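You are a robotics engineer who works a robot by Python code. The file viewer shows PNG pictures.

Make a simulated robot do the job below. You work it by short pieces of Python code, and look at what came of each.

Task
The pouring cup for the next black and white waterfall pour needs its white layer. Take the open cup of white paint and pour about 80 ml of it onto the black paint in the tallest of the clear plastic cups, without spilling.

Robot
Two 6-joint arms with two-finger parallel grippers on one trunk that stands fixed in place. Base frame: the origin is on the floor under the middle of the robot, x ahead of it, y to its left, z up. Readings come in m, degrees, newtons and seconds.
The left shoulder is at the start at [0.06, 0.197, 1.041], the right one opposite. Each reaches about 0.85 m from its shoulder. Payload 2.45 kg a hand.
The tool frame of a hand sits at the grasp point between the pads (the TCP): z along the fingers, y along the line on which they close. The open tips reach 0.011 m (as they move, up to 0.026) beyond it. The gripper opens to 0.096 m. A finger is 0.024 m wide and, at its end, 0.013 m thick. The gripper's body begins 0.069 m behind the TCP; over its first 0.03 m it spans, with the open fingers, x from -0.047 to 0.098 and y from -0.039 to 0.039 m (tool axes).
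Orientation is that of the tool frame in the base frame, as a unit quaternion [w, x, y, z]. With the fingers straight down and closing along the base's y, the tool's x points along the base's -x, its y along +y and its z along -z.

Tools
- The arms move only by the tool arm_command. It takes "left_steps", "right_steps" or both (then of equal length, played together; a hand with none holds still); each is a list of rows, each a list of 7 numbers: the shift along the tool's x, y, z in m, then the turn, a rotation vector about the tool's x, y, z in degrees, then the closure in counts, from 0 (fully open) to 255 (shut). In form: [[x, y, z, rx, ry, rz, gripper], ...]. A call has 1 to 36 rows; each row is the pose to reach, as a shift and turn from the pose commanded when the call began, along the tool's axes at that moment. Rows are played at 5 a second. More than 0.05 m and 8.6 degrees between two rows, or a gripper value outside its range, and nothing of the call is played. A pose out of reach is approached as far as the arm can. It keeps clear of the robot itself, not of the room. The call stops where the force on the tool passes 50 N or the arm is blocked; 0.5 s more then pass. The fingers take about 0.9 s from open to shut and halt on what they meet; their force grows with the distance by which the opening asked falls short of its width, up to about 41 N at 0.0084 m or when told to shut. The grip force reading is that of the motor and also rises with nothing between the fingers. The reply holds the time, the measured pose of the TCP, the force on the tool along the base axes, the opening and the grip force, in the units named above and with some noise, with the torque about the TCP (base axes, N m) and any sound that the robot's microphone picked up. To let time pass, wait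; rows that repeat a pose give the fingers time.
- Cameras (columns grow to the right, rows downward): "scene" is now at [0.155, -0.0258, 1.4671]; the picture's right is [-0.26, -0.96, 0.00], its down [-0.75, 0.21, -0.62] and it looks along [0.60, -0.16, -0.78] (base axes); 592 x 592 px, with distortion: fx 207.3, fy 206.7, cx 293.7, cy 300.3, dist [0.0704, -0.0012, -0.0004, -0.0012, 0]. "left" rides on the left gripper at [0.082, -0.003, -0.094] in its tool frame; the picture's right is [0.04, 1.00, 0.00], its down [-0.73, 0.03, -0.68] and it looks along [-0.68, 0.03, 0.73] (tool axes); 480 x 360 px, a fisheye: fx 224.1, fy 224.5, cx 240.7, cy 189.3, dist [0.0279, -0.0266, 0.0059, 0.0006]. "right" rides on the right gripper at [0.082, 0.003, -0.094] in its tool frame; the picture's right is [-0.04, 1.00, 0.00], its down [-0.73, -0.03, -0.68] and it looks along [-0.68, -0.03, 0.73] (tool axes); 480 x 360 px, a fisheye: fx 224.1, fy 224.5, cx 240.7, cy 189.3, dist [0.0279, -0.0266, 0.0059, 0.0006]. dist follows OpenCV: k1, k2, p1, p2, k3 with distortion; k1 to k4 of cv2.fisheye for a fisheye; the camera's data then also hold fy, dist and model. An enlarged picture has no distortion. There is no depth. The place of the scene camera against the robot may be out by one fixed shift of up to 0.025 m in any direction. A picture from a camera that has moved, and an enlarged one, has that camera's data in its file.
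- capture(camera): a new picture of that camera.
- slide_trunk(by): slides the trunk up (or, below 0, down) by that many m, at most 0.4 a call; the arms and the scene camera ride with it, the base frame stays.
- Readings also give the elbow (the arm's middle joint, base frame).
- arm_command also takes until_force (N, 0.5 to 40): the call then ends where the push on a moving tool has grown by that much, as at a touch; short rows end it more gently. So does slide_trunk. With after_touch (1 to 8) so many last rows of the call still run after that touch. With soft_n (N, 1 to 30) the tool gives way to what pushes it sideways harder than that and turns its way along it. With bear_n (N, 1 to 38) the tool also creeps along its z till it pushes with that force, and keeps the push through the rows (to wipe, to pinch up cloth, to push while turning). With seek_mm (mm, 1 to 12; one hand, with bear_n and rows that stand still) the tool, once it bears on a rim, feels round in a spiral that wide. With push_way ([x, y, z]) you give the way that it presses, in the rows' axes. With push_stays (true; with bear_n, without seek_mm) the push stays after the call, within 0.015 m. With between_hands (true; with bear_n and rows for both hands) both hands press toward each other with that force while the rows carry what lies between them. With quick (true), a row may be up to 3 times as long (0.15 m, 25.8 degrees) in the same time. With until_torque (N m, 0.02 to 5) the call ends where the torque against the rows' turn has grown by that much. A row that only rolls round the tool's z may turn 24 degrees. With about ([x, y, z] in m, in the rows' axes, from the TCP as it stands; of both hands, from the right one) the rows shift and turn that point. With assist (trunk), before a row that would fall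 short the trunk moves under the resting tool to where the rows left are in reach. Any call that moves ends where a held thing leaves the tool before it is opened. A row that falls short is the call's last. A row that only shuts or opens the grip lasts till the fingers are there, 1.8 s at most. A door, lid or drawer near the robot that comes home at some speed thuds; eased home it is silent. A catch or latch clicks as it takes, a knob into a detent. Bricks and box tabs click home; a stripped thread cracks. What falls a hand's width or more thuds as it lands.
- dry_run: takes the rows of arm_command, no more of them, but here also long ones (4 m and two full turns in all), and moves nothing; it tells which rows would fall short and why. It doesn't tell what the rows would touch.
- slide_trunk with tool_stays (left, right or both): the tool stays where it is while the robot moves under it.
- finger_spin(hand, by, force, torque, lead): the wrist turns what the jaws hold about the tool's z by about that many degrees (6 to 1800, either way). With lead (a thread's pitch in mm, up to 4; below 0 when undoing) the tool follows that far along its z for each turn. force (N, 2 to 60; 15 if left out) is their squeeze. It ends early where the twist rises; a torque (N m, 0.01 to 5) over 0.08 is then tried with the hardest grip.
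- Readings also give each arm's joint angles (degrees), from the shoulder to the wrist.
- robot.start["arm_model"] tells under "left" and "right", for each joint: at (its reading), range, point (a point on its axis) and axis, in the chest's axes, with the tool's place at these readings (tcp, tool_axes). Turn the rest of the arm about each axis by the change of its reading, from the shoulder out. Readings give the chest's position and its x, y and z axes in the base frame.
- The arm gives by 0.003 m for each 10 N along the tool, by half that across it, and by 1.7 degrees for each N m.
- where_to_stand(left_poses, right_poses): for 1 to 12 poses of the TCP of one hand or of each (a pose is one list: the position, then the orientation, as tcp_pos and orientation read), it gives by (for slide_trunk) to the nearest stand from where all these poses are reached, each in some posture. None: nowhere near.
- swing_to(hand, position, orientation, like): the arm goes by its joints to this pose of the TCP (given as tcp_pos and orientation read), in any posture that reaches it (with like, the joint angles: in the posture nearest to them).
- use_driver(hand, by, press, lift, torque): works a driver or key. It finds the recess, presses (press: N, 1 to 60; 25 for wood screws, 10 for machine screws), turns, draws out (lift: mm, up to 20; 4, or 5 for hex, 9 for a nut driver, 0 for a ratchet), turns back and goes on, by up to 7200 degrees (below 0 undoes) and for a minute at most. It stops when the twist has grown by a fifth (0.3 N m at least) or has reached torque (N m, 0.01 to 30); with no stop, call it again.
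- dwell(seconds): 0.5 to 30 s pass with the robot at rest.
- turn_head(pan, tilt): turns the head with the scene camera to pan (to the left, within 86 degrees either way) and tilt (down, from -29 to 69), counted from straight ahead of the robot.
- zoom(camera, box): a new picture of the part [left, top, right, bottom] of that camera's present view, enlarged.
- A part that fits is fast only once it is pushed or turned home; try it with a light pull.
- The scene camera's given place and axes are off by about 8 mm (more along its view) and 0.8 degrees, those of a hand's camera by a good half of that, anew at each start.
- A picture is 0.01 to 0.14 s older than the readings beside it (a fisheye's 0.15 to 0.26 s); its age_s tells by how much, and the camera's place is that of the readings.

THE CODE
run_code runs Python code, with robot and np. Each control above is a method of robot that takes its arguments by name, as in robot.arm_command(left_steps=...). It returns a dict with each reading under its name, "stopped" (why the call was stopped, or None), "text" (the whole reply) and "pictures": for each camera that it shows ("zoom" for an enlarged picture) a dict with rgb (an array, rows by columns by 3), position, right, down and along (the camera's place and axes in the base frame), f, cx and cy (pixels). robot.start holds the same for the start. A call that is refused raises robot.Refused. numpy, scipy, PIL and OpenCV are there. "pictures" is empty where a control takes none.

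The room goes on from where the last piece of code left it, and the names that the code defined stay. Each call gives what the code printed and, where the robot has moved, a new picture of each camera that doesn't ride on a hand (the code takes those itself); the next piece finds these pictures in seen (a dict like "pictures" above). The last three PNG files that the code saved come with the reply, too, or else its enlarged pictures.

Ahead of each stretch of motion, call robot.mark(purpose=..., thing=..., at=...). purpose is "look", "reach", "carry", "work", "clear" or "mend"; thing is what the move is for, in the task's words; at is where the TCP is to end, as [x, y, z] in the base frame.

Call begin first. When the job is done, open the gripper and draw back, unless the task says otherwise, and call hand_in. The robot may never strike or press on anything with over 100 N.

Request:
begin()

```text
The code runs in /workdir/runs/start0.
time: 0.0
left_tcp_pos: [0.4206, 0.1238, 1.2322]
left_orientation: [0.0, 0.001, 1.0, 0.0]
left_ft_force: [0.9, 0.1, -0.1]
left_moment: [-0.03, 0.02, 0.0]
left_width: 0.096
left_grasp_force: 0.1
left_joint angles: [-30.2, 17.4, 0.0, 69.2, -17.7, 103.1, 27.5]
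left_elbow: [0.1758, 0.2389, 1.3538]
right_tcp_pos: [0.4038, -0.2358, 1.2319]
right_orientation: [0.001, 0.001, 1.0, 0.0]
right_ft_force: [-0.2, -0.1, 0.5]
right_moment: [-0.01, -0.03, -0.01]
right_width: 0.0962
right_grasp_force: 0.1
right_joint angles: [-16.8, 7.7, 0.0, 74.9, -19.6, 102.7, 13.4]
right_elbow: [0.1367, -0.2884, 1.3583]
trunk travel left (down, up): [-0.516, 0.074]
chest position: [0.0002, -0.0004, 1.0421]
chest axes: [[1.0, -0.0002, -0.0005], [0.0002, 1.0, 0.0], [0.0005, 0.0, 1.0]]
head pan, tilt: [-15.3, 51.4]
at 0 s; pictures: scene
```

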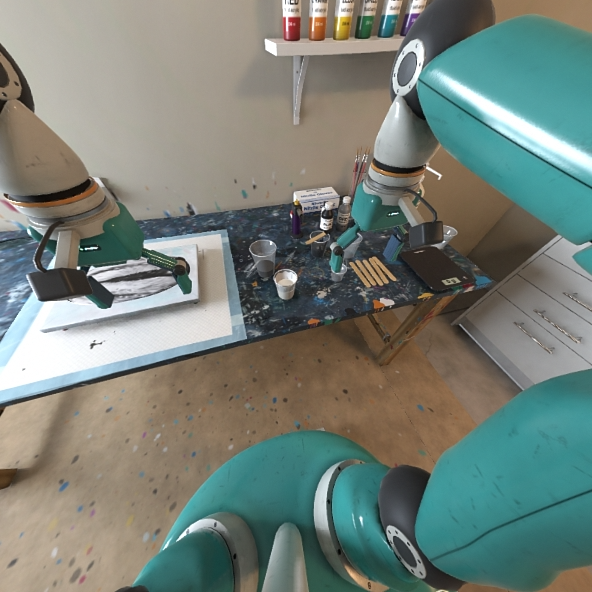

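```python
from PIL import Image
import json
print({k:v for k,v in robot.start.items() if k not in('pictures','text')})
z=robot.zoom(camera="scene",box=[230,190,380,340])
print(z['text'])
Image.fromarray(z['pictures']['zoom']['rgb']).save('z1.png')
print({k:v for k,v in z['pictures']['zoom'].items() if k!='rgb'})
cl=robot.capture(camera="left");cr=robot.capture(camera="right")
Image.fromarray(cl['pictures']['left']['rgb']).save('l.png')
Image.fromarray(cr['pictures']['right']['rgb']).save('r.png')
print({k:v for k,v in cl['pictures']['left'].items() if k!='rgb'})
print({k:v for k,v in cr['pictures']['right'].items() if k!='rgb'})
```

```text
{'stopped': None, 'time': 0.0, 'left_tcp_pos': [0.4206, 0.1238, 1.2322], 'left_orientation': [0.0, 0.001, 1.0, 0.0], 'left_ft_force': [0.9, 0.1, -0.1], 'left_moment': [-0.03, 0.02, 0.0], 'left_width': 0.096, 'left_grasp_force': 0.1, 'left_joint angles': [-30.2, 17.4, 0.0, 69.2, -17.7, 103.1, 27.5], 'left_elbow': [0.1758, 0.2389, 1.3538], 'right_tcp_pos': [0.4038, -0.2358, 1.2319], 'right_orientation': [0.001, 0.001, 1.0, 0.0], 'right_ft_force': [-0.2, -0.1, 0.5], 'right_moment': [-0.01, -0.03, -0.01], 'right_width': 0.0962, 'right_grasp_force': 0.1, 'right_joint angles': [-16.8, 7.7, 0.0, 74.9, -19.6, 102.7, 13.4], 'right_elbow': [0.1367, -0.2884, 1.3583], 'trunk travel left (down, up)': [-0.516, 0.074], 'chest position': [0.0002, -0.0004, 1.0421], 'chest axes': [[1.0, -0.0002, -0.0005], [0.0002, 1.0, 0.0], [0.0005, 0.0, 1.0]], 'head pan, tilt': [-15.3, 51.4], 'arm_model': {'left': {'at': [-30.17, 17.38, 0.0, 69.25, -17.75, 103.08, 27.5], 'range': [[-129.0, 129.0], [-84.0, 118.0], [0.0, 0.0], [2.0, 147.0], [-164.0, 164.0], [-115.0, 115.0], [-172.0, 172.0]], 'point': [[0.0596, 0.143, -0.15], [0.0595, 0.1972, -0.0015], [0.0854, 0.2159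, 0.0937], [0.1751, 0.2399, 0.3118], [0.252, 0.2119, 0.3655], [0.4194, 0.1244, 0.4097], [0.4195, 0.1244, 0.3397]], 'axis': [[-0.0004, 0.3429, 0.9394], [0.5027, 0.8121, -0.2962], [0.0, 0.0, 0.0], [0.5027, 0.8121, -0.2962], [-0.8629, 0.4511, -0.2277], [0.4632, 0.8863, 0.0006], [-0.0016, 0.0001, 1.0]], 'slides': [False, False, False, False, False, False, False], 'tcp': [0.4197, 0.1244, 0.1881], 'tool_axes': [[-1.0, 0.0015, -0.0016], [0.0015, 1.0, -0.0001], [0.0016, -0.0001, -1.0]]}, 'right': {'at': [-16.85, 7.68, 0.0, 74.86, -19.63, 102.74, 13.4], 'range': [[-129.0, 129.0], [-84.0, 118.0], [0.0, 0.0], [2.0, 147.0], [-164.0, 164.0], [-115.0, 115.0], [-172.0, 172.0]], 'point': [[0.0596, -0.143, -0.15], [0.0595, -0.1972, -0.0015], [0.0723, -0.2277, 0.0934], [0.1359, -0.2876, 0.3137], [0.218, -0.2803, 0.3665], [0.4021, -0.2366, 0.4093], [0.4021, -0.2366, 0.3393]], 'axis': [[0.0004, 0.3429, -0.9394], [-0.29, 0.8991, 0.328], [0.0, 0.0, 0.0], [-0.29, 0.8991, 0.328], [0.9489, 0.2254, 0.221], [-0.2312, 0.9729, 0.0004], [0.0003, 0.0004, -1.0]], 'slides': [False, False, False, False, False, False, False], 'tcp': [0.4021, -0.2365, 0.1877], 'tool_axes': [[-1.0, 0.0005, -0.0003], [0.0005, 1.0, 0.0004], [0.0003, 0.0004, -1.0]]}}}
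3.99 times; it has an f, cx and cy of its own
{'position': array([ 0.155 , -0.0258,  1.4671]), 'right': array([-2.637e-01, -9.646e-01,  1.000e-04]), 'down': array([-0.7543,  0.2061, -0.6233]), 'along': array([ 0.6012, -0.1645, -0.782 ]), 'f': 827.6, 'cx': 251.7, 'cy': 433.1, 'age_s': 0.02}
{'position': array([0.3371, 0.1205, 1.3257]), 'right': array([-3.800e-02,  9.993e-01,  9.000e-04]), 'down': array([0.7339, 0.0273, 0.6787]), 'along': array([ 0.6782,  0.0265, -0.7344]), 'f': 224.1, 'cx': 240.7, 'cy': 189.3, 'fy': 224.5, 'dist': array([ 0.0279, -0.0266,  0.0059,  0.0006]), 'model': 'fisheye', 'age_s': 0.218}
{'position': array([ 0.3212, -0.2344,  1.3262]), 'right': array([ 4.280e-02,  9.991e-01, -3.000e-04]), 'down': array([ 0.7334, -0.0312,  0.6791]), 'along': array([ 0.6784, -0.0292, -0.734 ]), 'f': 224.1, 'cx': 240.7, 'cy': 189.3, 'fy': 224.5, 'dist': array([ 0.0279, -0.0266,  0.0059,  0.0006]), 'model': 'fisheye', 'age_s': 0.192}
at 0 s; pictures: z1.png, l.png, r.png
```

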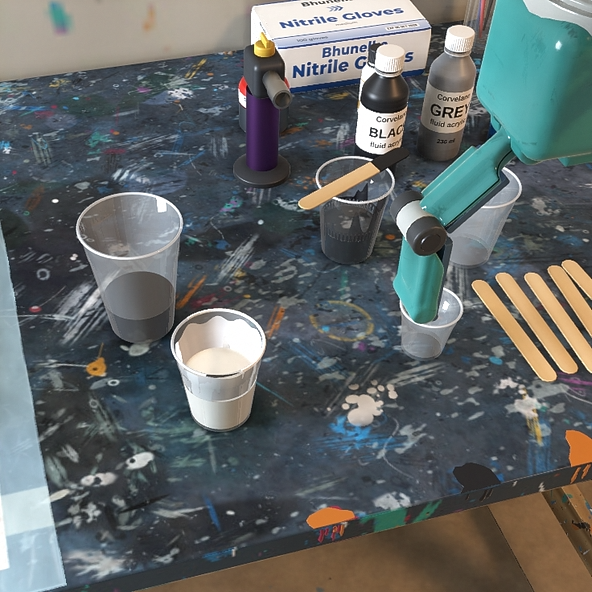

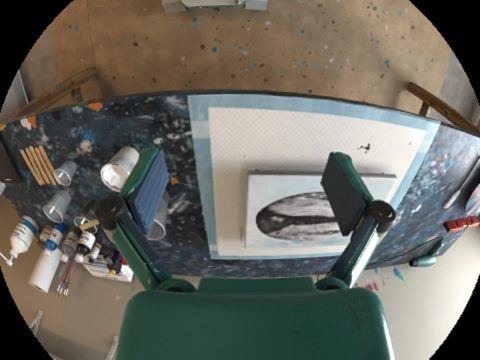

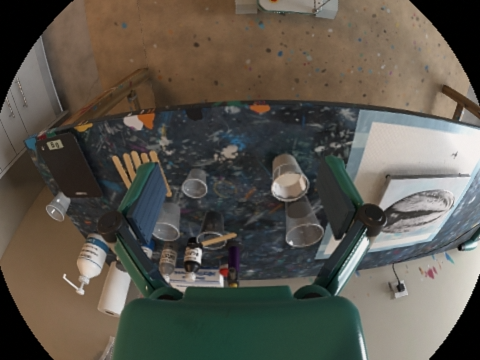

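```python
P={}
def zm(cam,box,name):
    z=robot.zoom(camera=cam,box=box)
    p=z['pictures']['zoom']; P[name]=p
    Image.fromarray(p['rgb']).save(name+'.png')
    print(name,z['text'],p['rgb'].shape,{k:v for k,v in p.items() if k!='rgb'})
    return p
zm('scene',[235,230,315,310],'s1')
zm('right',[240,140,360,260],'r1')
zm('left',[80,130,190,250],'l1')
```

```text
s1 7.43 times; it has an f, cx and cy of its own (592, 592, 3) {'position': array([ 0.155 , -0.0258,  1.4671]), 'right': array([-2.637e-01, -9.646e-01,  1.000e-04]), 'down': array([-0.7543,  0.2061, -0.6233]), 'along': array([ 0.6012, -0.1645, -0.782 ]), 'f': 1541.1, 'cx': 433.6, 'cy': 519.6, 'age_s': 0.02}
r1 3.51 times; it has an f, cx and cy of its own (480, 480, 3) {'position': array([ 0.3212, -0.2344,  1.3262]), 'right': array([ 4.280e-02,  9.991e-01, -3.000e-04]), 'down': array([ 0.7334, -0.0312,  0.6791]), 'along': array([ 0.6784, -0.0292, -0.734 ]), 'f': 786.3, 'cx': 2.5, 'cy': 195.2, 'age_s': 0.192}
l1 3.23 times; it has an f, cx and cy of its own (480, 480, 3) {'position': array([0.3371, 0.1205, 1.3257]), 'right': array([-3.800e-02,  9.993e-01,  9.000e-04]), 'down': array([0.7339, 0.0273, 0.6787]), 'along': array([ 0.6782,  0.0265, -0.7344]), 'f': 724.6, 'cx': 645.4, 'cy': 236.7, 'age_s': 0.218}
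at 0 s; pictures: s1.png, r1.png, l1.png
```

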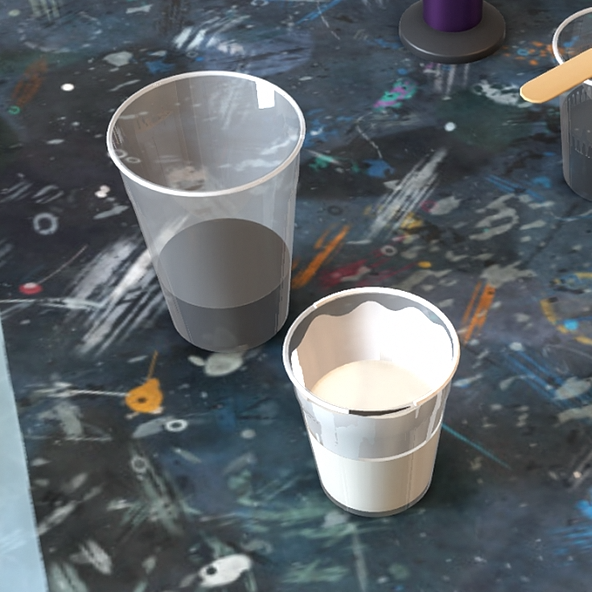

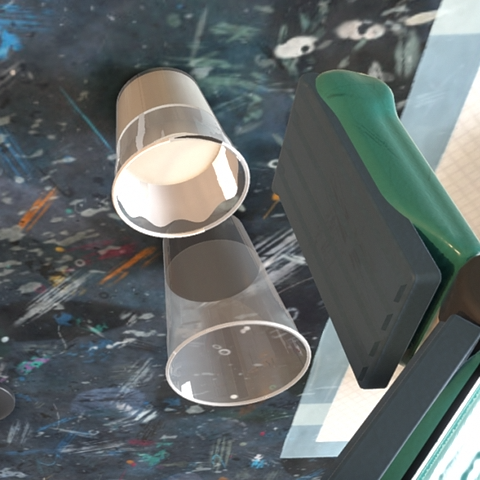

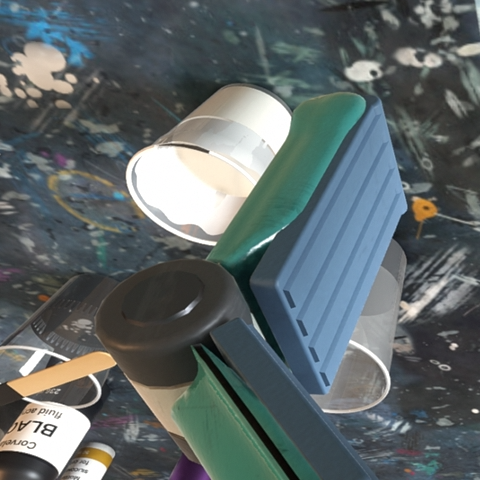

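```python
zm('scene',[268,263,304,303],'sw')
zm('scene',[244,236,284,282],'st')
zm('right',[262,148,322,208],'rw')
```

```text
sw 14.77 times; it has an f, cx and cy of its own (592, 592, 3) {'position': array([ 0.155 , -0.0258,  1.4671]), 'right': array([-2.637e-01, -9.646e-01,  1.000e-04]), 'down': array([-0.7543,  0.2061, -0.6233]), 'along': array([ 0.6012, -0.1645, -0.782 ]), 'f': 3062.3, 'cx': 409.1, 'cy': 551.6, 'age_s': 0.02}
st 12.94 times; it has an f, cx and cy of its own (592, 592, 3) {'position': array([ 0.155 , -0.0258,  1.4671]), 'right': array([-2.637e-01, -9.646e-01,  1.000e-04]), 'down': array([-0.7543,  0.2061, -0.6233]), 'along': array([ 0.6012, -0.1645, -0.782 ]), 'f': 2682.6, 'cx': 677.7, 'cy': 828.3, 'age_s': 0.02}
rw 7.45 times; it has an f, cx and cy of its own (480, 480, 3) {'position': array([ 0.3212, -0.2344,  1.3262]), 'right': array([ 4.280e-02,  9.991e-01, -3.000e-04]), 'down': array([ 0.7334, -0.0312,  0.6791]), 'along': array([ 0.6784, -0.0292, -0.734 ]), 'f': 1668.6, 'cx': -158.9, 'cy': 329.3, 'age_s': 0.192}
at 0 s; pictures: sw.png, st.png, rw.png
```

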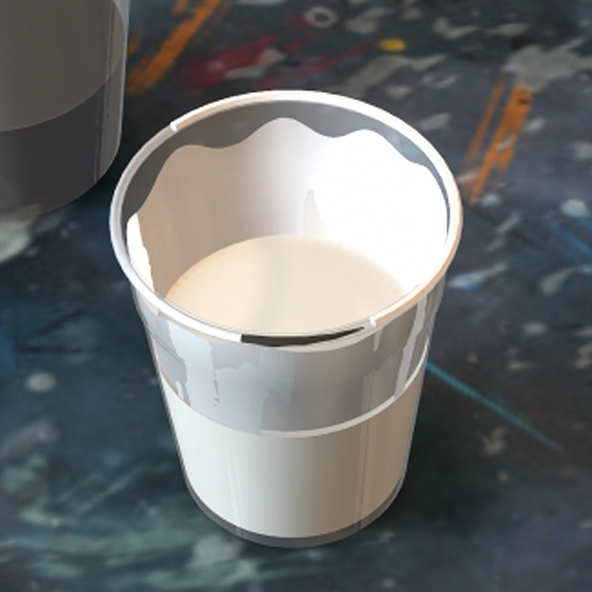

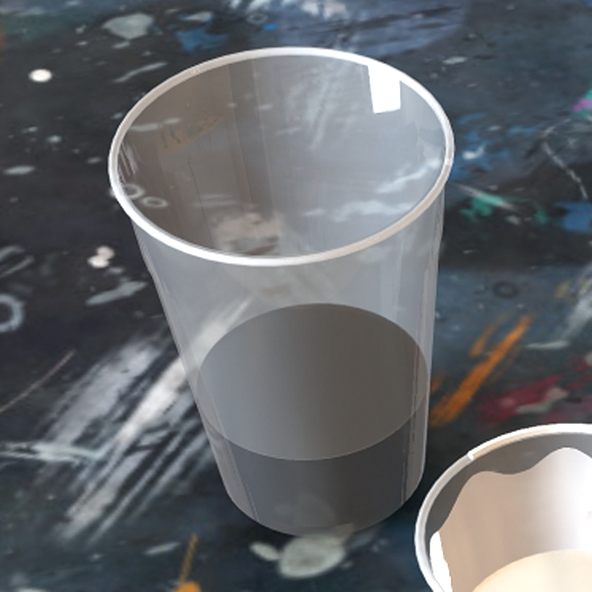

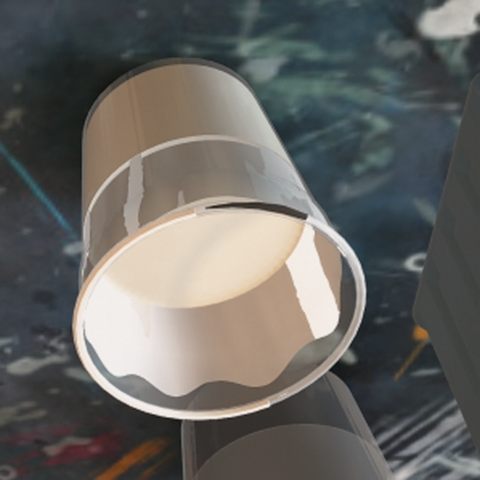

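```python
zm('right',[272,188,336,252],'rt')
zm('right',[140,155,250,265],'ro')
zm('scene',[380,200,500,320],'so')
```

```text
rt 6.63 times; it has an f, cx and cy of its own (480, 480, 3) {'position': array([ 0.3212, -0.2344,  1.3262]), 'right': array([ 4.280e-02,  9.991e-01, -3.000e-04]), 'down': array([ 0.7334, -0.0312,  0.6791]), 'along': array([ 0.6784, -0.0292, -0.734 ]), 'f': 1486.8, 'cx': -209.3, 'cy': 18.3, 'age_s': 0.192}
ro 3.94 times; it has an f, cx and cy of its own (480, 480, 3) {'position': array([ 0.3212, -0.2344,  1.3262]), 'right': array([ 4.280e-02,  9.991e-01, -3.000e-04]), 'down': array([ 0.7334, -0.0312,  0.6791]), 'along': array([ 0.6784, -0.0292, -0.734 ]), 'f': 883.9, 'cx': 441.6, 'cy': 146.9, 'age_s': 0.192}
so 5.04 times; it has an f, cx and cy of its own (592, 592, 3) {'position': array([ 0.155 , -0.0258,  1.4671]), 'right': array([-2.637e-01, -9.646e-01,  1.000e-04]), 'down': array([-0.7543,  0.2061, -0.6233]), 'along': array([ 0.6012, -0.1645, -0.782 ]), 'f': 1044.4, 'cx': -407.1, 'cy': 493.5, 'age_s': 0.02}
at 0 s; pictures: rt.png, ro.png, so.png
```

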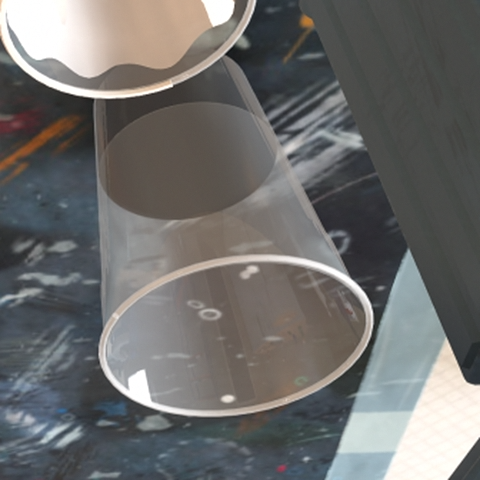

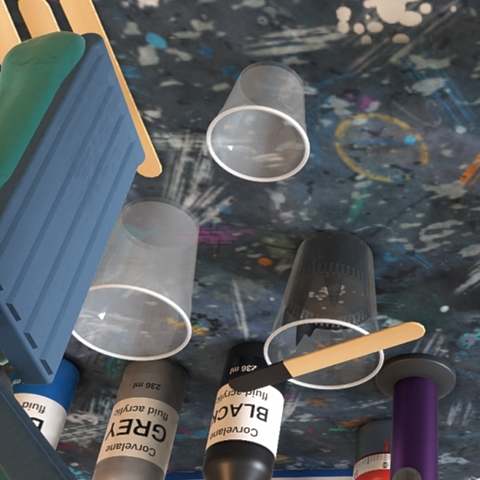

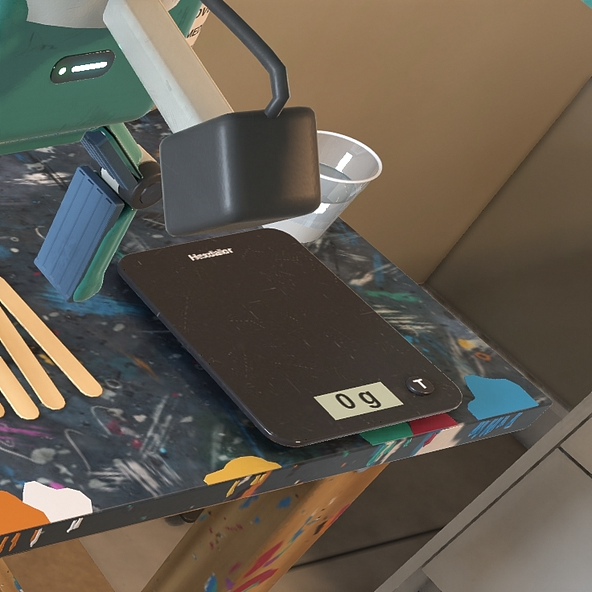

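```python
import cv2
from scipy.optimize import least_squares
from scipy.spatial.transform import Rotation as R
def ray(p,u,v):
    d=p['along']+p['right']*(u-p['cx'])/p['f']+p['down']*(v-p['cy'])/p['f']
    return d/np.linalg.norm(d)
def proj(p,X,off=np.zeros(3)):
    d=np.atleast_2d(X)-p['position']-off
    z=d@p['along']
    return np.stack([p['cx']+p['f']*(d@p['right'])/z,p['cy']+p['f']*(d@p['down'])/z],1)
def onz(p,uv,z,off=np.zeros(3)):
    o=p['position']+off
    return np.array([o+ray(p,u,v)*(z-o[2])/ray(p,u,v)[2] for u,v in uv])
def tri(obs):
    A=np.zeros((3,3));b=np.zeros(3)
    for p,(u,v) in obs:
        d=ray(p,u,v);M=np.eye(3)-np.outer(d,d);A+=M;b+=M@p['position']
    X=np.linalg.solve(A,b)
    return X,[np.linalg.norm(np.cross(X-p['position'],ray(p,*uv))) for p,uv in obs]
def fitc(obs,x0):
    def res(x):
        r=[]
        for p,uv in obs:
            q=onz(p,uv,x[2]); r+=list(np.linalg.norm(q[:,:2]-x[:2],axis=1)-x[3])
        return r
    s=least_squares(res,x0); return s.x,np.std(s.fun)
wr_s=[(110,220),(463,215),(285,90),(285,346),(170,122),(372,329),(240,342),(140,289),(420,135),(440,279)]
wr_r=[(73,325),(366,295),(230,197),(205,420),(270,409),(130,232),(310,208),(100,385),(340,362)]
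print(fitc([(P['sw'],wr_s),(P['rw'],wr_r)],[.6,-.13,.85,.04]))
tr_s=[(108,165),(454,148),(290,47),(275,266),(150,95),(410,75),(150,237),(400,230)]
tr_r=[(99,352),(373,318),(262,254),(205,416),(150,282),(340,270),(130,398),(320,385)]
print(fitc([(P['st'],tr_s),(P['rt'],tr_r)],[.7,-.1,.85,.04]))
# table points
print(tri([(P['s1'],(143,397)),(P['l1'],(424,209))]))
print(tri([(P['s1'],(211,571)),(P['r1'],(303,47)),(P['l1'],(370,72))]))
print(tri([(P['s1'],(232,566)),(P['r1'],(288,50)),(P['l1'],(359,72))]))
```

```text
(array([ 0.66466359, -0.13348602,  0.94906143,  0.04427906]), np.float64(0.003537237194635275))
(array([ 0.79615645, -0.08431318,  0.99184212,  0.05106557]), np.float64(0.006739382904954139))
(array([ 0.68163984, -0.02540521,  0.92703519]), [np.float64(0.0017758494770308878), np.float64(0.0017758494770308579)])
(array([ 0.5966974 , -0.04928294,  0.89205192]), [np.float64(0.010453062998643542), np.float64(0.006540543377707822), np.float64(0.006378155799379598)])
(array([ 0.59885308, -0.05830682,  0.89003325]), [np.float64(0.009472068620666305), np.float64(0.006735393058638114), np.float64(0.006116502467554362)])
at 0 s; pictures: none, as the robot has not moved
```

```python
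def zq(cam,box):
    return robot.zoom(camera=cam,box=box)['pictures']['zoom']
T={'scene':[],'left':[],'right':[]}
for x in range(0,480,80):
    for y in (200,280):
        T['scene'].append(zq('scene',[x,y,x+110,y+110]))
for cam in('left','right'):
    for x in range(20,400,85):
        for y in (85,175):
            T[cam].append(zq(cam,[x,y,x+115,y+115]))
def ortho(tiles,z,res=0.001,xr=(0.35,1.15),yr=(-0.8,0.7)):
    xs=np.arange(xr[1],xr[0],-res);ys=np.arange(yr[1],yr[0],-res)
    X,Y=np.meshgrid(xs,ys,indexing='ij');pts=np.stack([X.ravel(),Y.ravel(),np.full(X.size,z)],1)
    out=np.zeros(X.shape+(3,),np.uint8);best=np.zeros(X.shape)
    for p in tiles:
        uv=proj(p,pts).reshape(X.shape+(2,)).astype(np.float32);h,w=p['rgb'].shape[:2]
        m=np.minimum(np.minimum(uv[...,0],w-1-uv[...,0]),np.minimum(uv[...,1],h-1-uv[...,1]))
        m[((pts-p['position'])@p['along']).reshape(X.shape)<0.05]=-1
        im=cv2.remap(p['rgb'],uv[...,0],uv[...,1],cv2.INTER_LINEAR)
        k=m>best;out[k]=im[k];best[k]=m[k]
    return out
Z0=0.87
O={c:ortho(T[c],Z0) for c in T}
for c in O: Image.fromarray(O[c]).save('o_'+c+'.png')
```

```text
at 0 s; pictures: o_scene.png, o_left.png, o_right.png
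```

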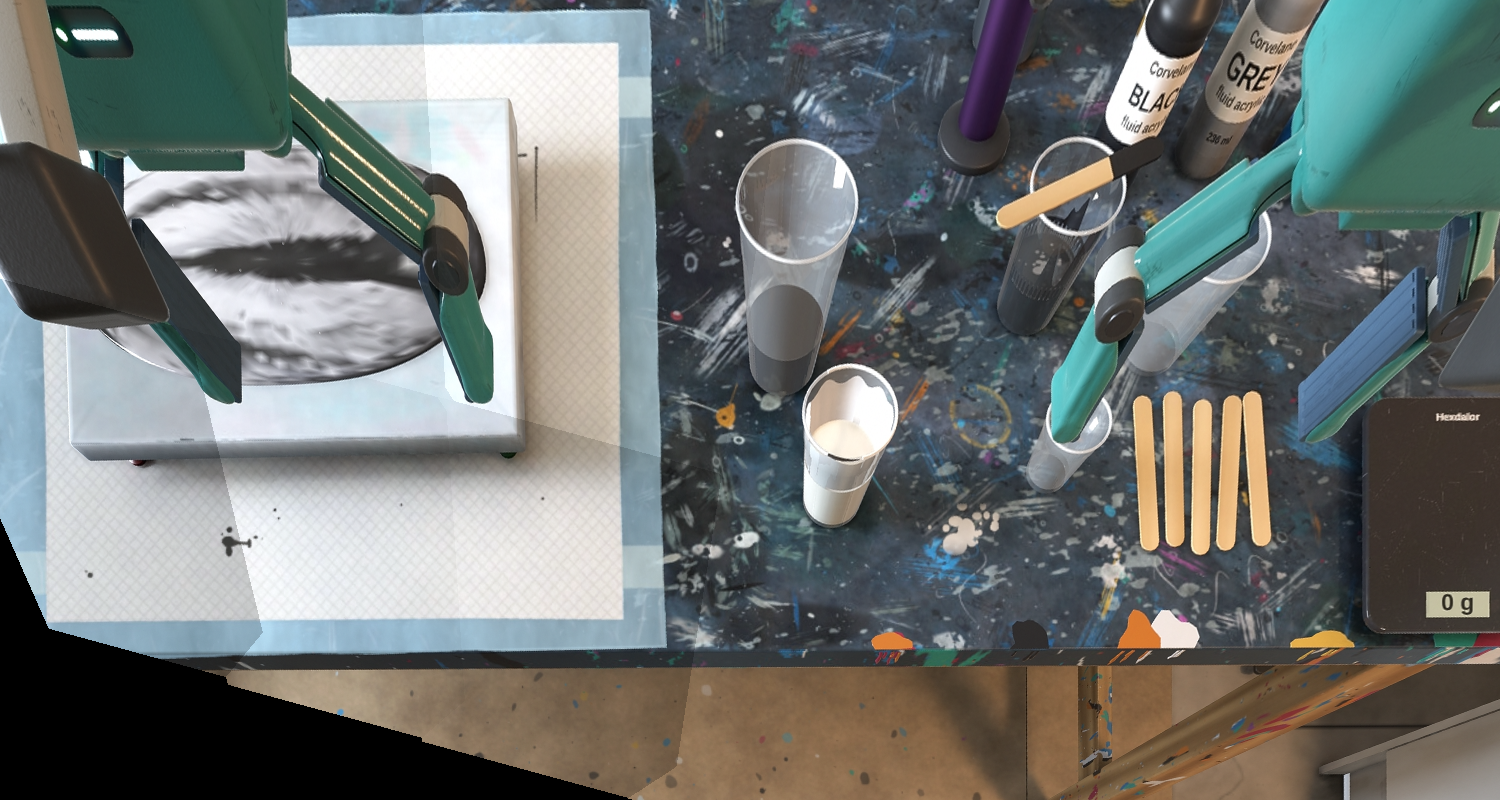

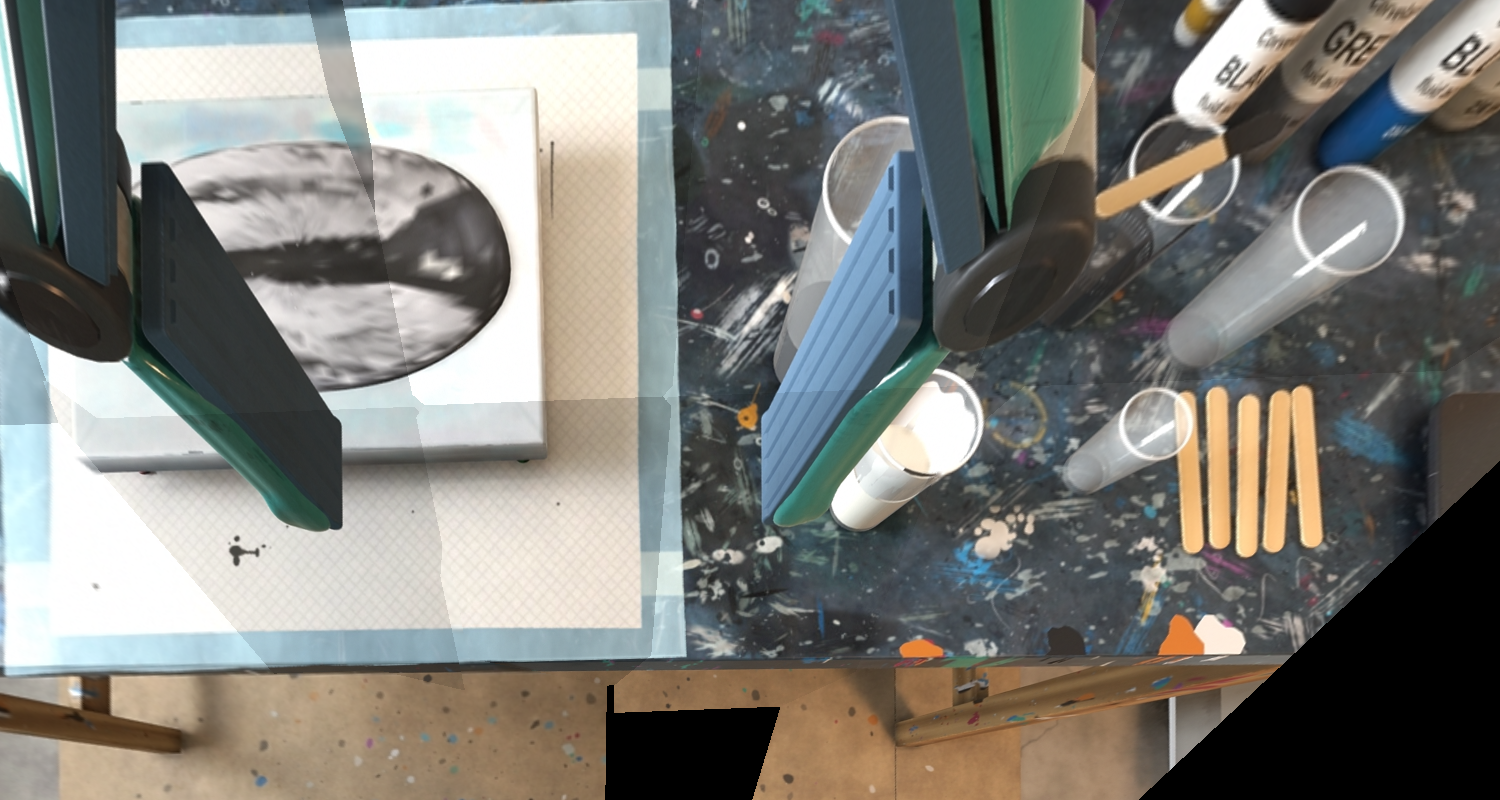

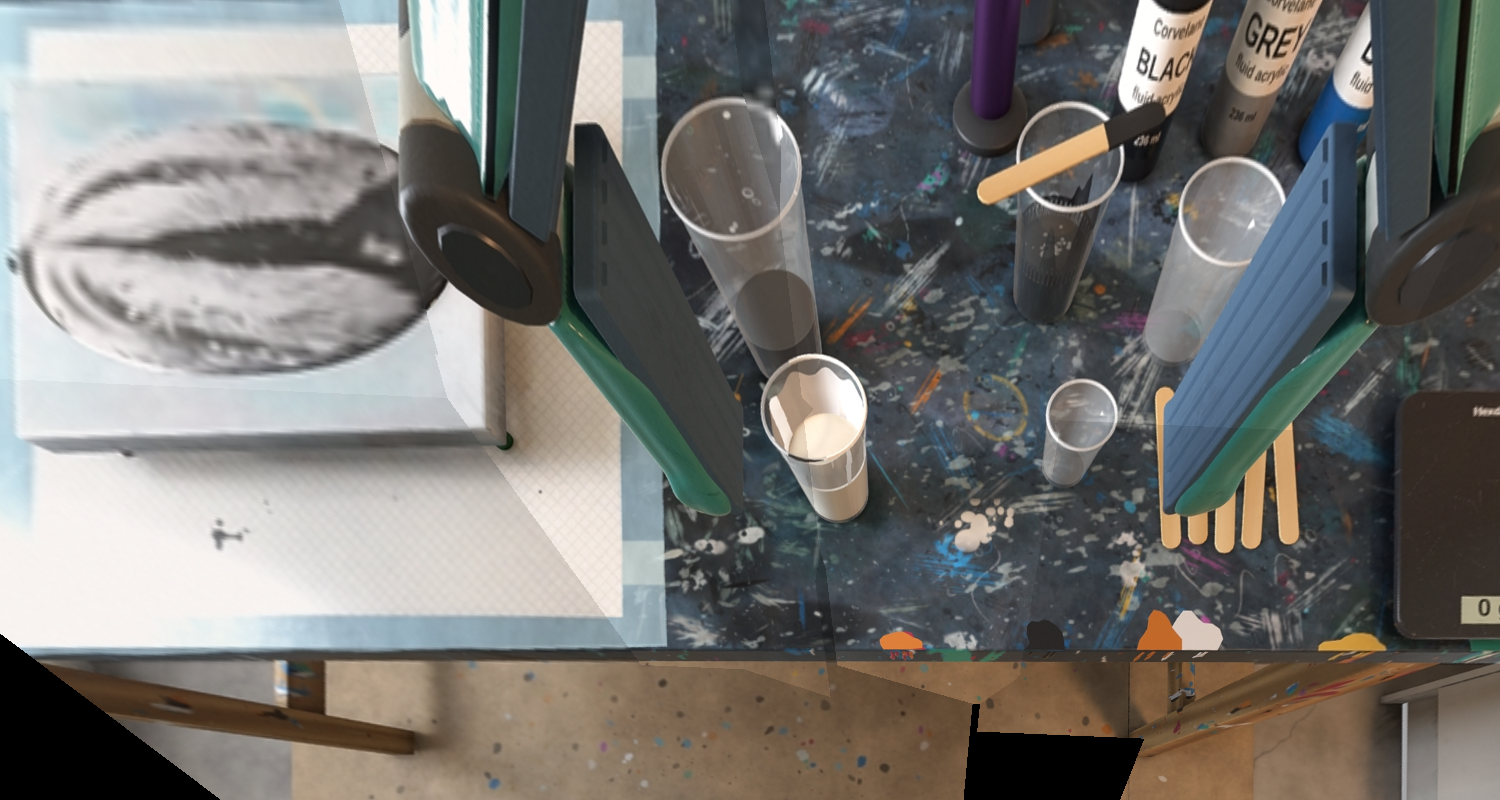

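```python
Z0=0.892
O={c:ortho(T[c],Z0) for c in T}
sift=cv2.SIFT_create(contrastThreshold=0.02)
cl_=cv2.createCLAHE(2.0,(8,8))
K={c:sift.detectAndCompute(cl_.apply(cv2.cvtColor(O[c],cv2.COLOR_RGB2GRAY)),None) for c in O}
def w(pt): 
    pt=np.array(pt); return np.stack([1.15-pt[:,1]*.001,0.7-pt[:,0]*.001,np.full(len(pt),Z0)],1)
M=[]
for a,b in(('scene','left'),('scene','right'),('left','right')):
    m=cv2.BFMatcher().knnMatch(K[a][1],K[b][1],k=2)
    g=[x for x,y in m if x.distance<0.8*y.distance]
    pa=np.array([K[a][0][x.queryIdx].pt for x in g]);pb=np.array([K[b][0][x.trainIdx].pt for x in g])
    k=np.linalg.norm(pa-pb,axis=1)<60;pa,pb=pa[k],pb[k]
    H,inl=cv2.findHomography(pa,pb,cv2.RANSAC,1.2);inl=inl.ravel()>0
    print(a,b,len(pa),inl.sum(),(pa-pb)[inl].mean(0))
    M.append((a,b,w(pa[inl])-T[a][0]['position'],w(pb[inl])-T[b][0]['position']))
cams=['scene','left','right']
def unpack(x): return {c:(x[6*i:6*i+3],R.from_rotvec(x[6*i+3:6*i+6])) for i,c in enumerate(cams)},x[18]
def hit(c,d,C,z):
    o=T[c][0]['position']+C[c][0];d=C[c][1].apply(d);return o+d*((z-o[2])/d[:,2])[:,None]
def res(x):
    C,z=unpack(x);r=[]
    for a,b,da,db in M: r.append(((hit(a,da,C,z)-hit(b,db,C,z))[:,:2]/0.0007).ravel())
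    sig=np.array([.014]*3+[np.radians(.6)]*3+([.003]*3+[np.radians(.35)]*3)*2)
    r.append(x[:18]/sig)
    return np.concatenate(r)
s=least_squares(res,np.r_[np.zeros(18),Z0])
C,ZT=unpack(s.x);print(ZT,np.std(s.fun))
for c in C: print(c,C[c][0],np.degrees(C[c][1].as_rotvec()))
print(np.sqrt(np.diag(np.linalg.inv(s.jac.T@s.jac))))
```

```text
scene left 2770 2632 [-15.68304021   0.41200461]
scene right 2582 2370 [-21.23152595   9.86633772]
left right 1596 1376 [0.81430768 6.4210658 ]
0.9936495001125982 0.3597164844493772
scene [ 0.03510689 -0.01228757 -0.02033365] [-0.26631416  0.4446275  -0.16445657]
left [-3.47128294e-05 -4.03059804e-02  7.06543157e-04] [ 0.30544447  0.23905991 -0.21440013]
right [-0.00157734  0.04087021  0.00022714] [0.26681611 0.37902883 0.4772863 ]
[0.00276719 0.002176   0.00261997 0.00029483 0.00023143 0.00383012
 0.00216727 0.00277736 0.00209904 0.00023798 0.00022206 0.00382889
 0.00216359 0.00278438 0.00209905 0.0002798  0.00022443 0.0038318
 0.00494268]
at 0 s; pictures: none, as the robot has not moved
```

```python
def res(x):
    C,z=unpack(x);r=[]
    for a,b,da,db in M:
        X=hit(a,da,C,z); d=X-T[b][0]['position']-C[b][0]; d/=np.linalg.norm(d,axis=1)[:,None]
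        e=C[b][1].apply(db); e/=np.linalg.norm(e,axis=1)[:,None]
        r.append(((d-e)/0.002).ravel())
    sig=np.array([.014]*3+[np.radians(.6)]*3+([.003]*3+[np.radians(.35)]*3)*2)
    r.append(x[:18]/sig)
    return np.concatenate(r)
s=least_squares(res,np.r_[np.zeros(18),Z0])
C,ZT=unpack(s.x);print(ZT,np.std(s.fun))
for c in C: print(c,C[c][0],np.degrees(C[c][1].as_rotvec()))
print(np.sqrt(np.diag(np.linalg.inv(s.jac.T@s.jac))).round(4))
zm('scene',[320,215,410,285],'fr');zm('scene',[80,250,205,320],'fl')
```

```text
0.8953504929202682 0.15581882402337074
scene [-0.00450692 -0.00668729  0.01410018] [-0.3049342   0.44264945 -0.14929394]
left [ 0.0033348  -0.00041886 -0.00019184] [ 0.291732    0.23458765 -0.1859955 ]
right [-0.00312785  0.00072593 -0.00045561] [0.23702179 0.38233348 0.4971611 ]
[0.0029 0.0022 0.0028 0.0005 0.0003 0.0038 0.0022 0.0029 0.0021 0.0004
 0.0003 0.0038 0.0022 0.003  0.0021 0.0005 0.0004 0.0038 0.0055]
fr 6.72 times; it has an f, cx and cy of its own (592, 592, 3) {'position': array([ 0.155 , -0.0258,  1.4671]), 'right': array([-2.637e-01, -9.646e-01,  1.000e-04]), 'down': array([-0.7543,  0.2061, -0.6233]), 'along': array([ 0.6012, -0.1645, -0.782 ]), 'f': 1394.0, 'cx': -175.0, 'cy': 630.3, 'age_s': 0.02}
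fl 5.24 times; it has an f, cx and cy of its own (592, 592, 3) {'position': array([ 0.155 , -0.0258,  1.4671]), 'right': array([-2.637e-01, -9.646e-01,  1.000e-04]), 'down': array([-0.7543,  0.2061, -0.6233]), 'along': array([ 0.6012, -0.1645, -0.782 ]), 'f': 1086.7, 'cx': 1048.4, 'cy': 374.6, 'age_s': 0.02}
at 0 s; pictures: fr.png, fl.png
```

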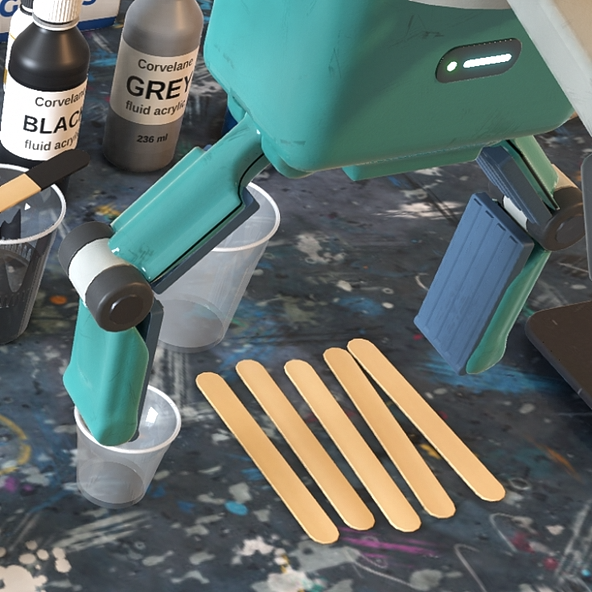

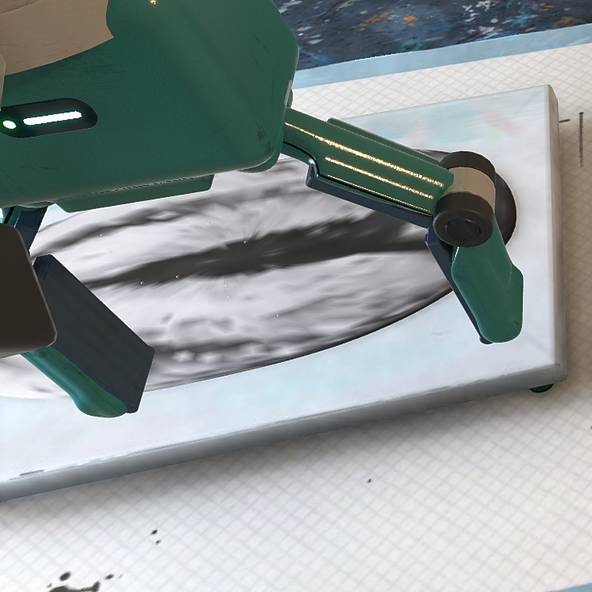

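```python
def corr(p,c):
    q=dict(p);q['position']=p['position']+C[c][0]
    for k in('right','down','along'): q[k]=C[c][1].apply(p[k])
    return q
def Rq(q): return R.from_quat([q[1],q[2],q[3],q[0]])
S=robot.start
def toolpt(h,v,S=S): return np.array(S[h+'_tcp_pos'])+Rq(S[h+'_orientation']).apply(v)
print(proj(corr(P['fr'],'scene'),toolpt('right',[[-.012,-.048,.011],[.012,-.048,.011]])),[(415,320),(459,374)])
print(proj(corr(P['fl'],'scene'),toolpt('left',[[-.012,.048,.011],[.012,.048,.011]])),[(154,348),(137,411)])
zm('right',[120,130,360,250],'rf');zm('left',[120,130,360,250],'lf')
for h,n in(('right','rf'),('left','lf')):
    print(proj(corr(P[n],h),toolpt(h,[[-.012,-.048,.011],[.012,-.048,.011],[-.012,.048,.011],[.012,.048,.011]])))
```

```text
[[409.2891999  314.80562147]
 [453.20778443 368.38945983]] [(415, 320), (459, 374)]
[[166.08829662 337.81521276]
 [148.41876037 397.46019078]] [(154, 348), (137, 411)]
rf 1.77 times; it has an f, cx and cy of its own (480, 480, 3) {'position': array([ 0.3212, -0.2344,  1.3262]), 'right': array([ 4.280e-02,  9.991e-01, -3.000e-04]), 'down': array([ 0.7334, -0.0312,  0.6791]), 'along': array([ 0.6784, -0.0292, -0.734 ]), 'f': 396.3, 'cx': 241.6, 'cy': 238.3, 'age_s': 0.192}
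lf 1.77 times; it has an f, cx and cy of its own (480, 480, 3) {'position': array([0.3371, 0.1205, 1.3257]), 'right': array([-3.800e-02,  9.993e-01,  9.000e-04]), 'down': array([0.7339, 0.0273, 0.6787]), 'along': array([ 0.6782,  0.0265, -0.7344]), 'f': 396.3, 'cx': 241.6, 'cy': 238.3, 'age_s': 0.218}
[[112.01166476 246.03154378]
 [ 93.30215842 192.09119904]
 [377.37075757 239.14788548]
 [392.2967506  183.55125828]]
[[103.22712729 227.91370216]
 [ 87.66065051 168.90767074]
 [376.35334218 234.32758843]
 [396.71223916 177.49536094]]
at 0 s; pictures: rf.png, lf.png
```

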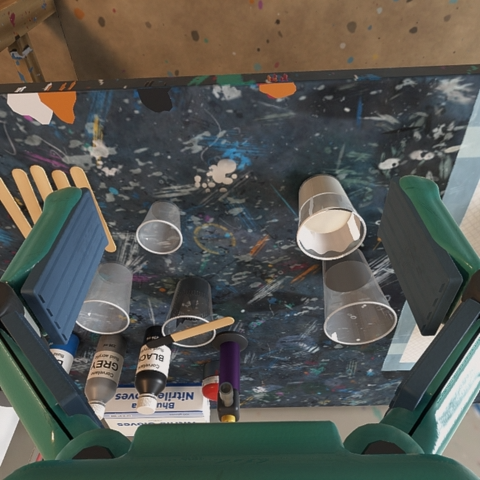

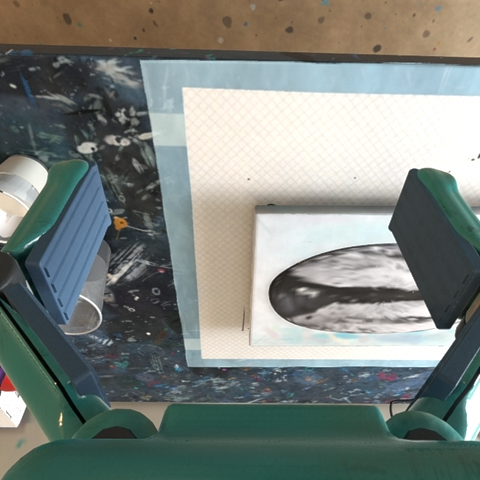

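```python
ims=[]
for h in('right','left'):
    row=[]
    for n,box in((h+'A',[135,140,195,200]),(h+'B',[295,140,355,200])):
        P[n]=zq(h,box);row.append(P[n]['rgb'])
        sg=-1 if n[-1]=='A' else 1
        print(n,proj(corr(P[n],h),toolpt(h,[[-.012,sg*.048,.011],[.012,sg*.048,.011]])).round())
    ims.append(np.hstack(row))
im=np.vstack(ims);im=(255*(im/255.)**0.7).astype(np.uint8)
Image.fromarray(im).save('tips.png')
```

```text
rightA [[293. 417.]
 [220. 206.]]
rightB [[144. 387.]
 [201. 176.]]
leftA [[259. 346.]
 [198. 115.]]
leftB [[140. 369.]
 [218. 153.]]
at 0 s; pictures: tips.png
```

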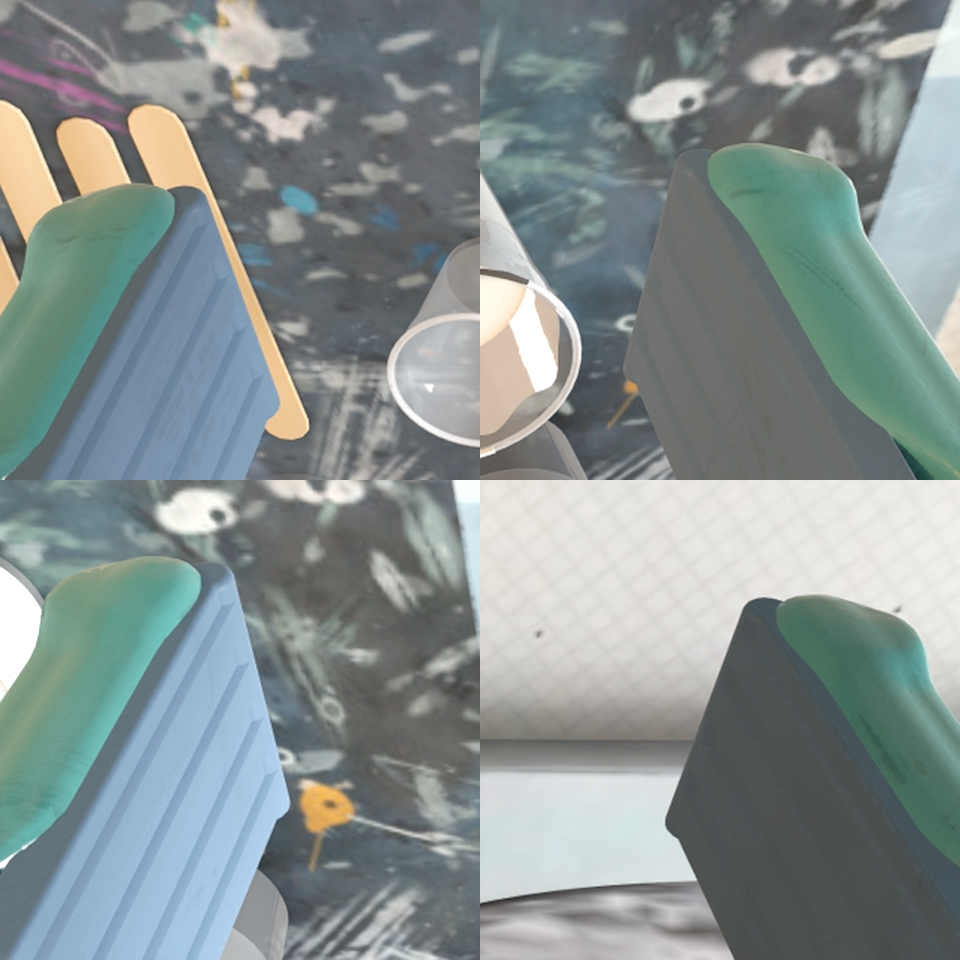

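```python
FO=[('rightA','right','right',-1,[(280,412),(204,189)]),('rightB','right','right',1,[(143,373),(199,152)]),
('leftA','left','left',-1,[(290,328),(229,85)]),('leftB','left','left',1,[(185,346),(268,119)]),
('fr','scene','right',-1,[(415,320),(459,374)]),('fl','scene','left',1,[(154,348),(137,411)])]
def res2(x):
    global C
    C,z=unpack(x);r=[]
    for a,b,da,db in M:
        X=hit(a,da,C,z); d=X-T[b][0]['position']-C[b][0]; d/=np.linalg.norm(d,axis=1)[:,None]
        e=C[b][1].apply(db); e/=np.linalg.norm(e,axis=1)[:,None]
        r.append(((d-e)/0.002).ravel())
    sig=np.array([.014]*3+[np.radians(.6)]*3+([.003]*3+[np.radians(.35)]*3)*2)
    r.append(x[:18]/sig)
    hw,hy,tz=x[19:22]
    r.append((x[19:22]-[.012,.048,.011])/[.001,.0004,.001])
    for n,c,h,sg,uv in FO:
        X=toolpt(h,[[-hw,sg*hy,tz],[hw,sg*hy,tz]]);p=corr(P[n],c)
        sc=p['f']/np.linalg.norm(X[0]-p['position'])
        r.append(((proj(p,X)-uv)/sc/(0.0004 if c!='scene' else 0.0008)).ravel())
    return np.concatenate(r)
s=least_squares(res2,np.r_[s.x[:19],.012,.048,.011])
C,ZT=unpack(s.x);print(ZT,s.x[19:],s.fun[-24:].round(1))
for c in C: print(c,C[c][0],np.degrees(C[c][1].as_rotvec()))
print(np.sqrt(np.diag(np.linalg.inv(s.jac.T@s.jac))).round(4))
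Q={n:corr(P[n],'scene') for n in('sw','st','s1')};Q.update({n:corr(P[n],'right') for n in('rw','rt','r1','ro')});Q['l1']=corr(P['l1'],'left')
print(fitc([(Q['sw'],wr_s),(Q['rw'],wr_r)],[.6,-.13,.95,.04]))
print(fitc([(Q['st'],tr_s),(Q['rt'],tr_r)],[.7,-.1,.95,.04]))
```

```text
0.9002458681725984 [0.01228676 0.04820677 0.01103937] [ 0.3 -1.2 -0.3 -0.4 -0.4  0.3 -0.1  0.5 -0.2 -0.5 -0.1 -0.5 -0.4  0.2
  0.1  0.1 -1.1 -0.8 -0.4 -0.3 -0.2 -0.4 -1.  -0.8]
scene [-0.00032808 -0.00723206  0.01265194] [-0.29873566  0.44661615 -0.35960122]
left [ 5.98012580e-03 -3.29210722e-03  6.05264082e-05] [ 0.29720009  0.23653933 -0.39726063]
right [-0.00153305  0.00176093 -0.00027398] [0.24486249 0.38186292 0.2878243 ]
[0.0005 0.0004 0.001  0.0004 0.0003 0.0009 0.0005 0.0002 0.001  0.0003
 0.0003 0.0008 0.0005 0.0002 0.001  0.0004 0.0004 0.0008 0.0011 0.0002
 0.0003 0.0009]
(array([ 0.62519414, -0.14004343,  0.98962531,  0.03984739]), np.float64(0.0006447428967800854))
(array([ 0.75698508, -0.09350566,  1.01908744,  0.0470922 ]), np.float64(0.0004948592566508919))
at 0 s; pictures: none, as the robot has not moved
```

```python
def circ(c,z,r,n=200):
    a=np.linspace(0,2*np.pi,n);return np.stack([c[0]+r*np.cos(a),c[1]+r*np.sin(a),np.full(n,z)],1)
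def over(p,curves,name=None,k=2,gam=1):
    im=cv2.resize((255*(p['rgb']/255.)**gam).astype(np.uint8),None,fx=k,fy=k,interpolation=cv2.INTER_CUBIC)
    cols=[(255,0,0),(0,255,0),(0,128,255),(255,0,255),(255,255,0),(0,255,255)]
    for i,cv in enumerate(curves):
        for u,v in (proj(p,cv)[::2]+.5)*k-.5:
            if abs(u)<5000 and abs(v)<5000: cv2.circle(im,(int(round(u)),int(round(v))),1,cols[i%6],-1)
    if name: Image.fromarray(im).save(name)
    return im
def fitzr(obs,c,x0):
    def res(x):
        r=[]
        for p,uv in obs:
            q=onz(p,uv,x[0]); r+=list(np.linalg.norm(q[:,:2]-c,axis=1)-x[1])
        return r
    s=least_squares(res,x0); return s.x,np.std(s.fun)
cw=np.array([.6252,-.1400]);ct=np.array([.757,-.0935])
lev=fitzr([(Q['sw'],[(285,235),(200,262),(370,260),(290,437),(200,415),(380,413)]),(Q['rw'],[(210,135),(120,165),(190,308),(260,285),(125,295)])],cw,[.95,.03]);print('white level',lev)
for nm,uv in(('sw',[(300,547),(230,532),(370,524)]),('rw',[(180,57),(120,76),(230,69)])):
    print('base r',np.linalg.norm(onz(Q[nm],uv,.9)[:,:2]-cw,axis=1))
levb=fitzr([(Q['st'],[(315,303),(305,460),(196,390),(430,375)]),(Q['rt'],[(200,101),(175,219),(100,175),(277,148)])],ct,[.95,.03]);print('black level',levb)
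print('base r',np.linalg.norm(onz(Q['st'],[(320,535),(250,518),(400,508)],.9)[:,:2]-ct,axis=1))
over(Q['sw'],[circ(cw,.9896,.0398),circ(cw,*lev[0]),circ(cw,.9,.028)],'a.png')
over(Q['rw'],[circ(cw,.9896,.0398),circ(cw,*lev[0]),circ(cw,.9,.028)],'b.png')
over(Q['st'],[circ(ct,1.019,.0471),circ(ct,*levb[0]),circ(ct,.9,.031)],'c.png');
```

```text
white level (array([0.9498556 , 0.03192641]), np.float64(0.0009036419659189686))
base r [0.02441498 0.0249839  0.02532861]
base r [0.02379172 0.02461944 0.0247426 ]
black level (array([0.93656259, 0.03417542]), np.float64(0.0003686736795934577))
base r [0.02843683 0.02982326 0.02953158]
at 0 s; pictures: a.png, b.png, c.png
```

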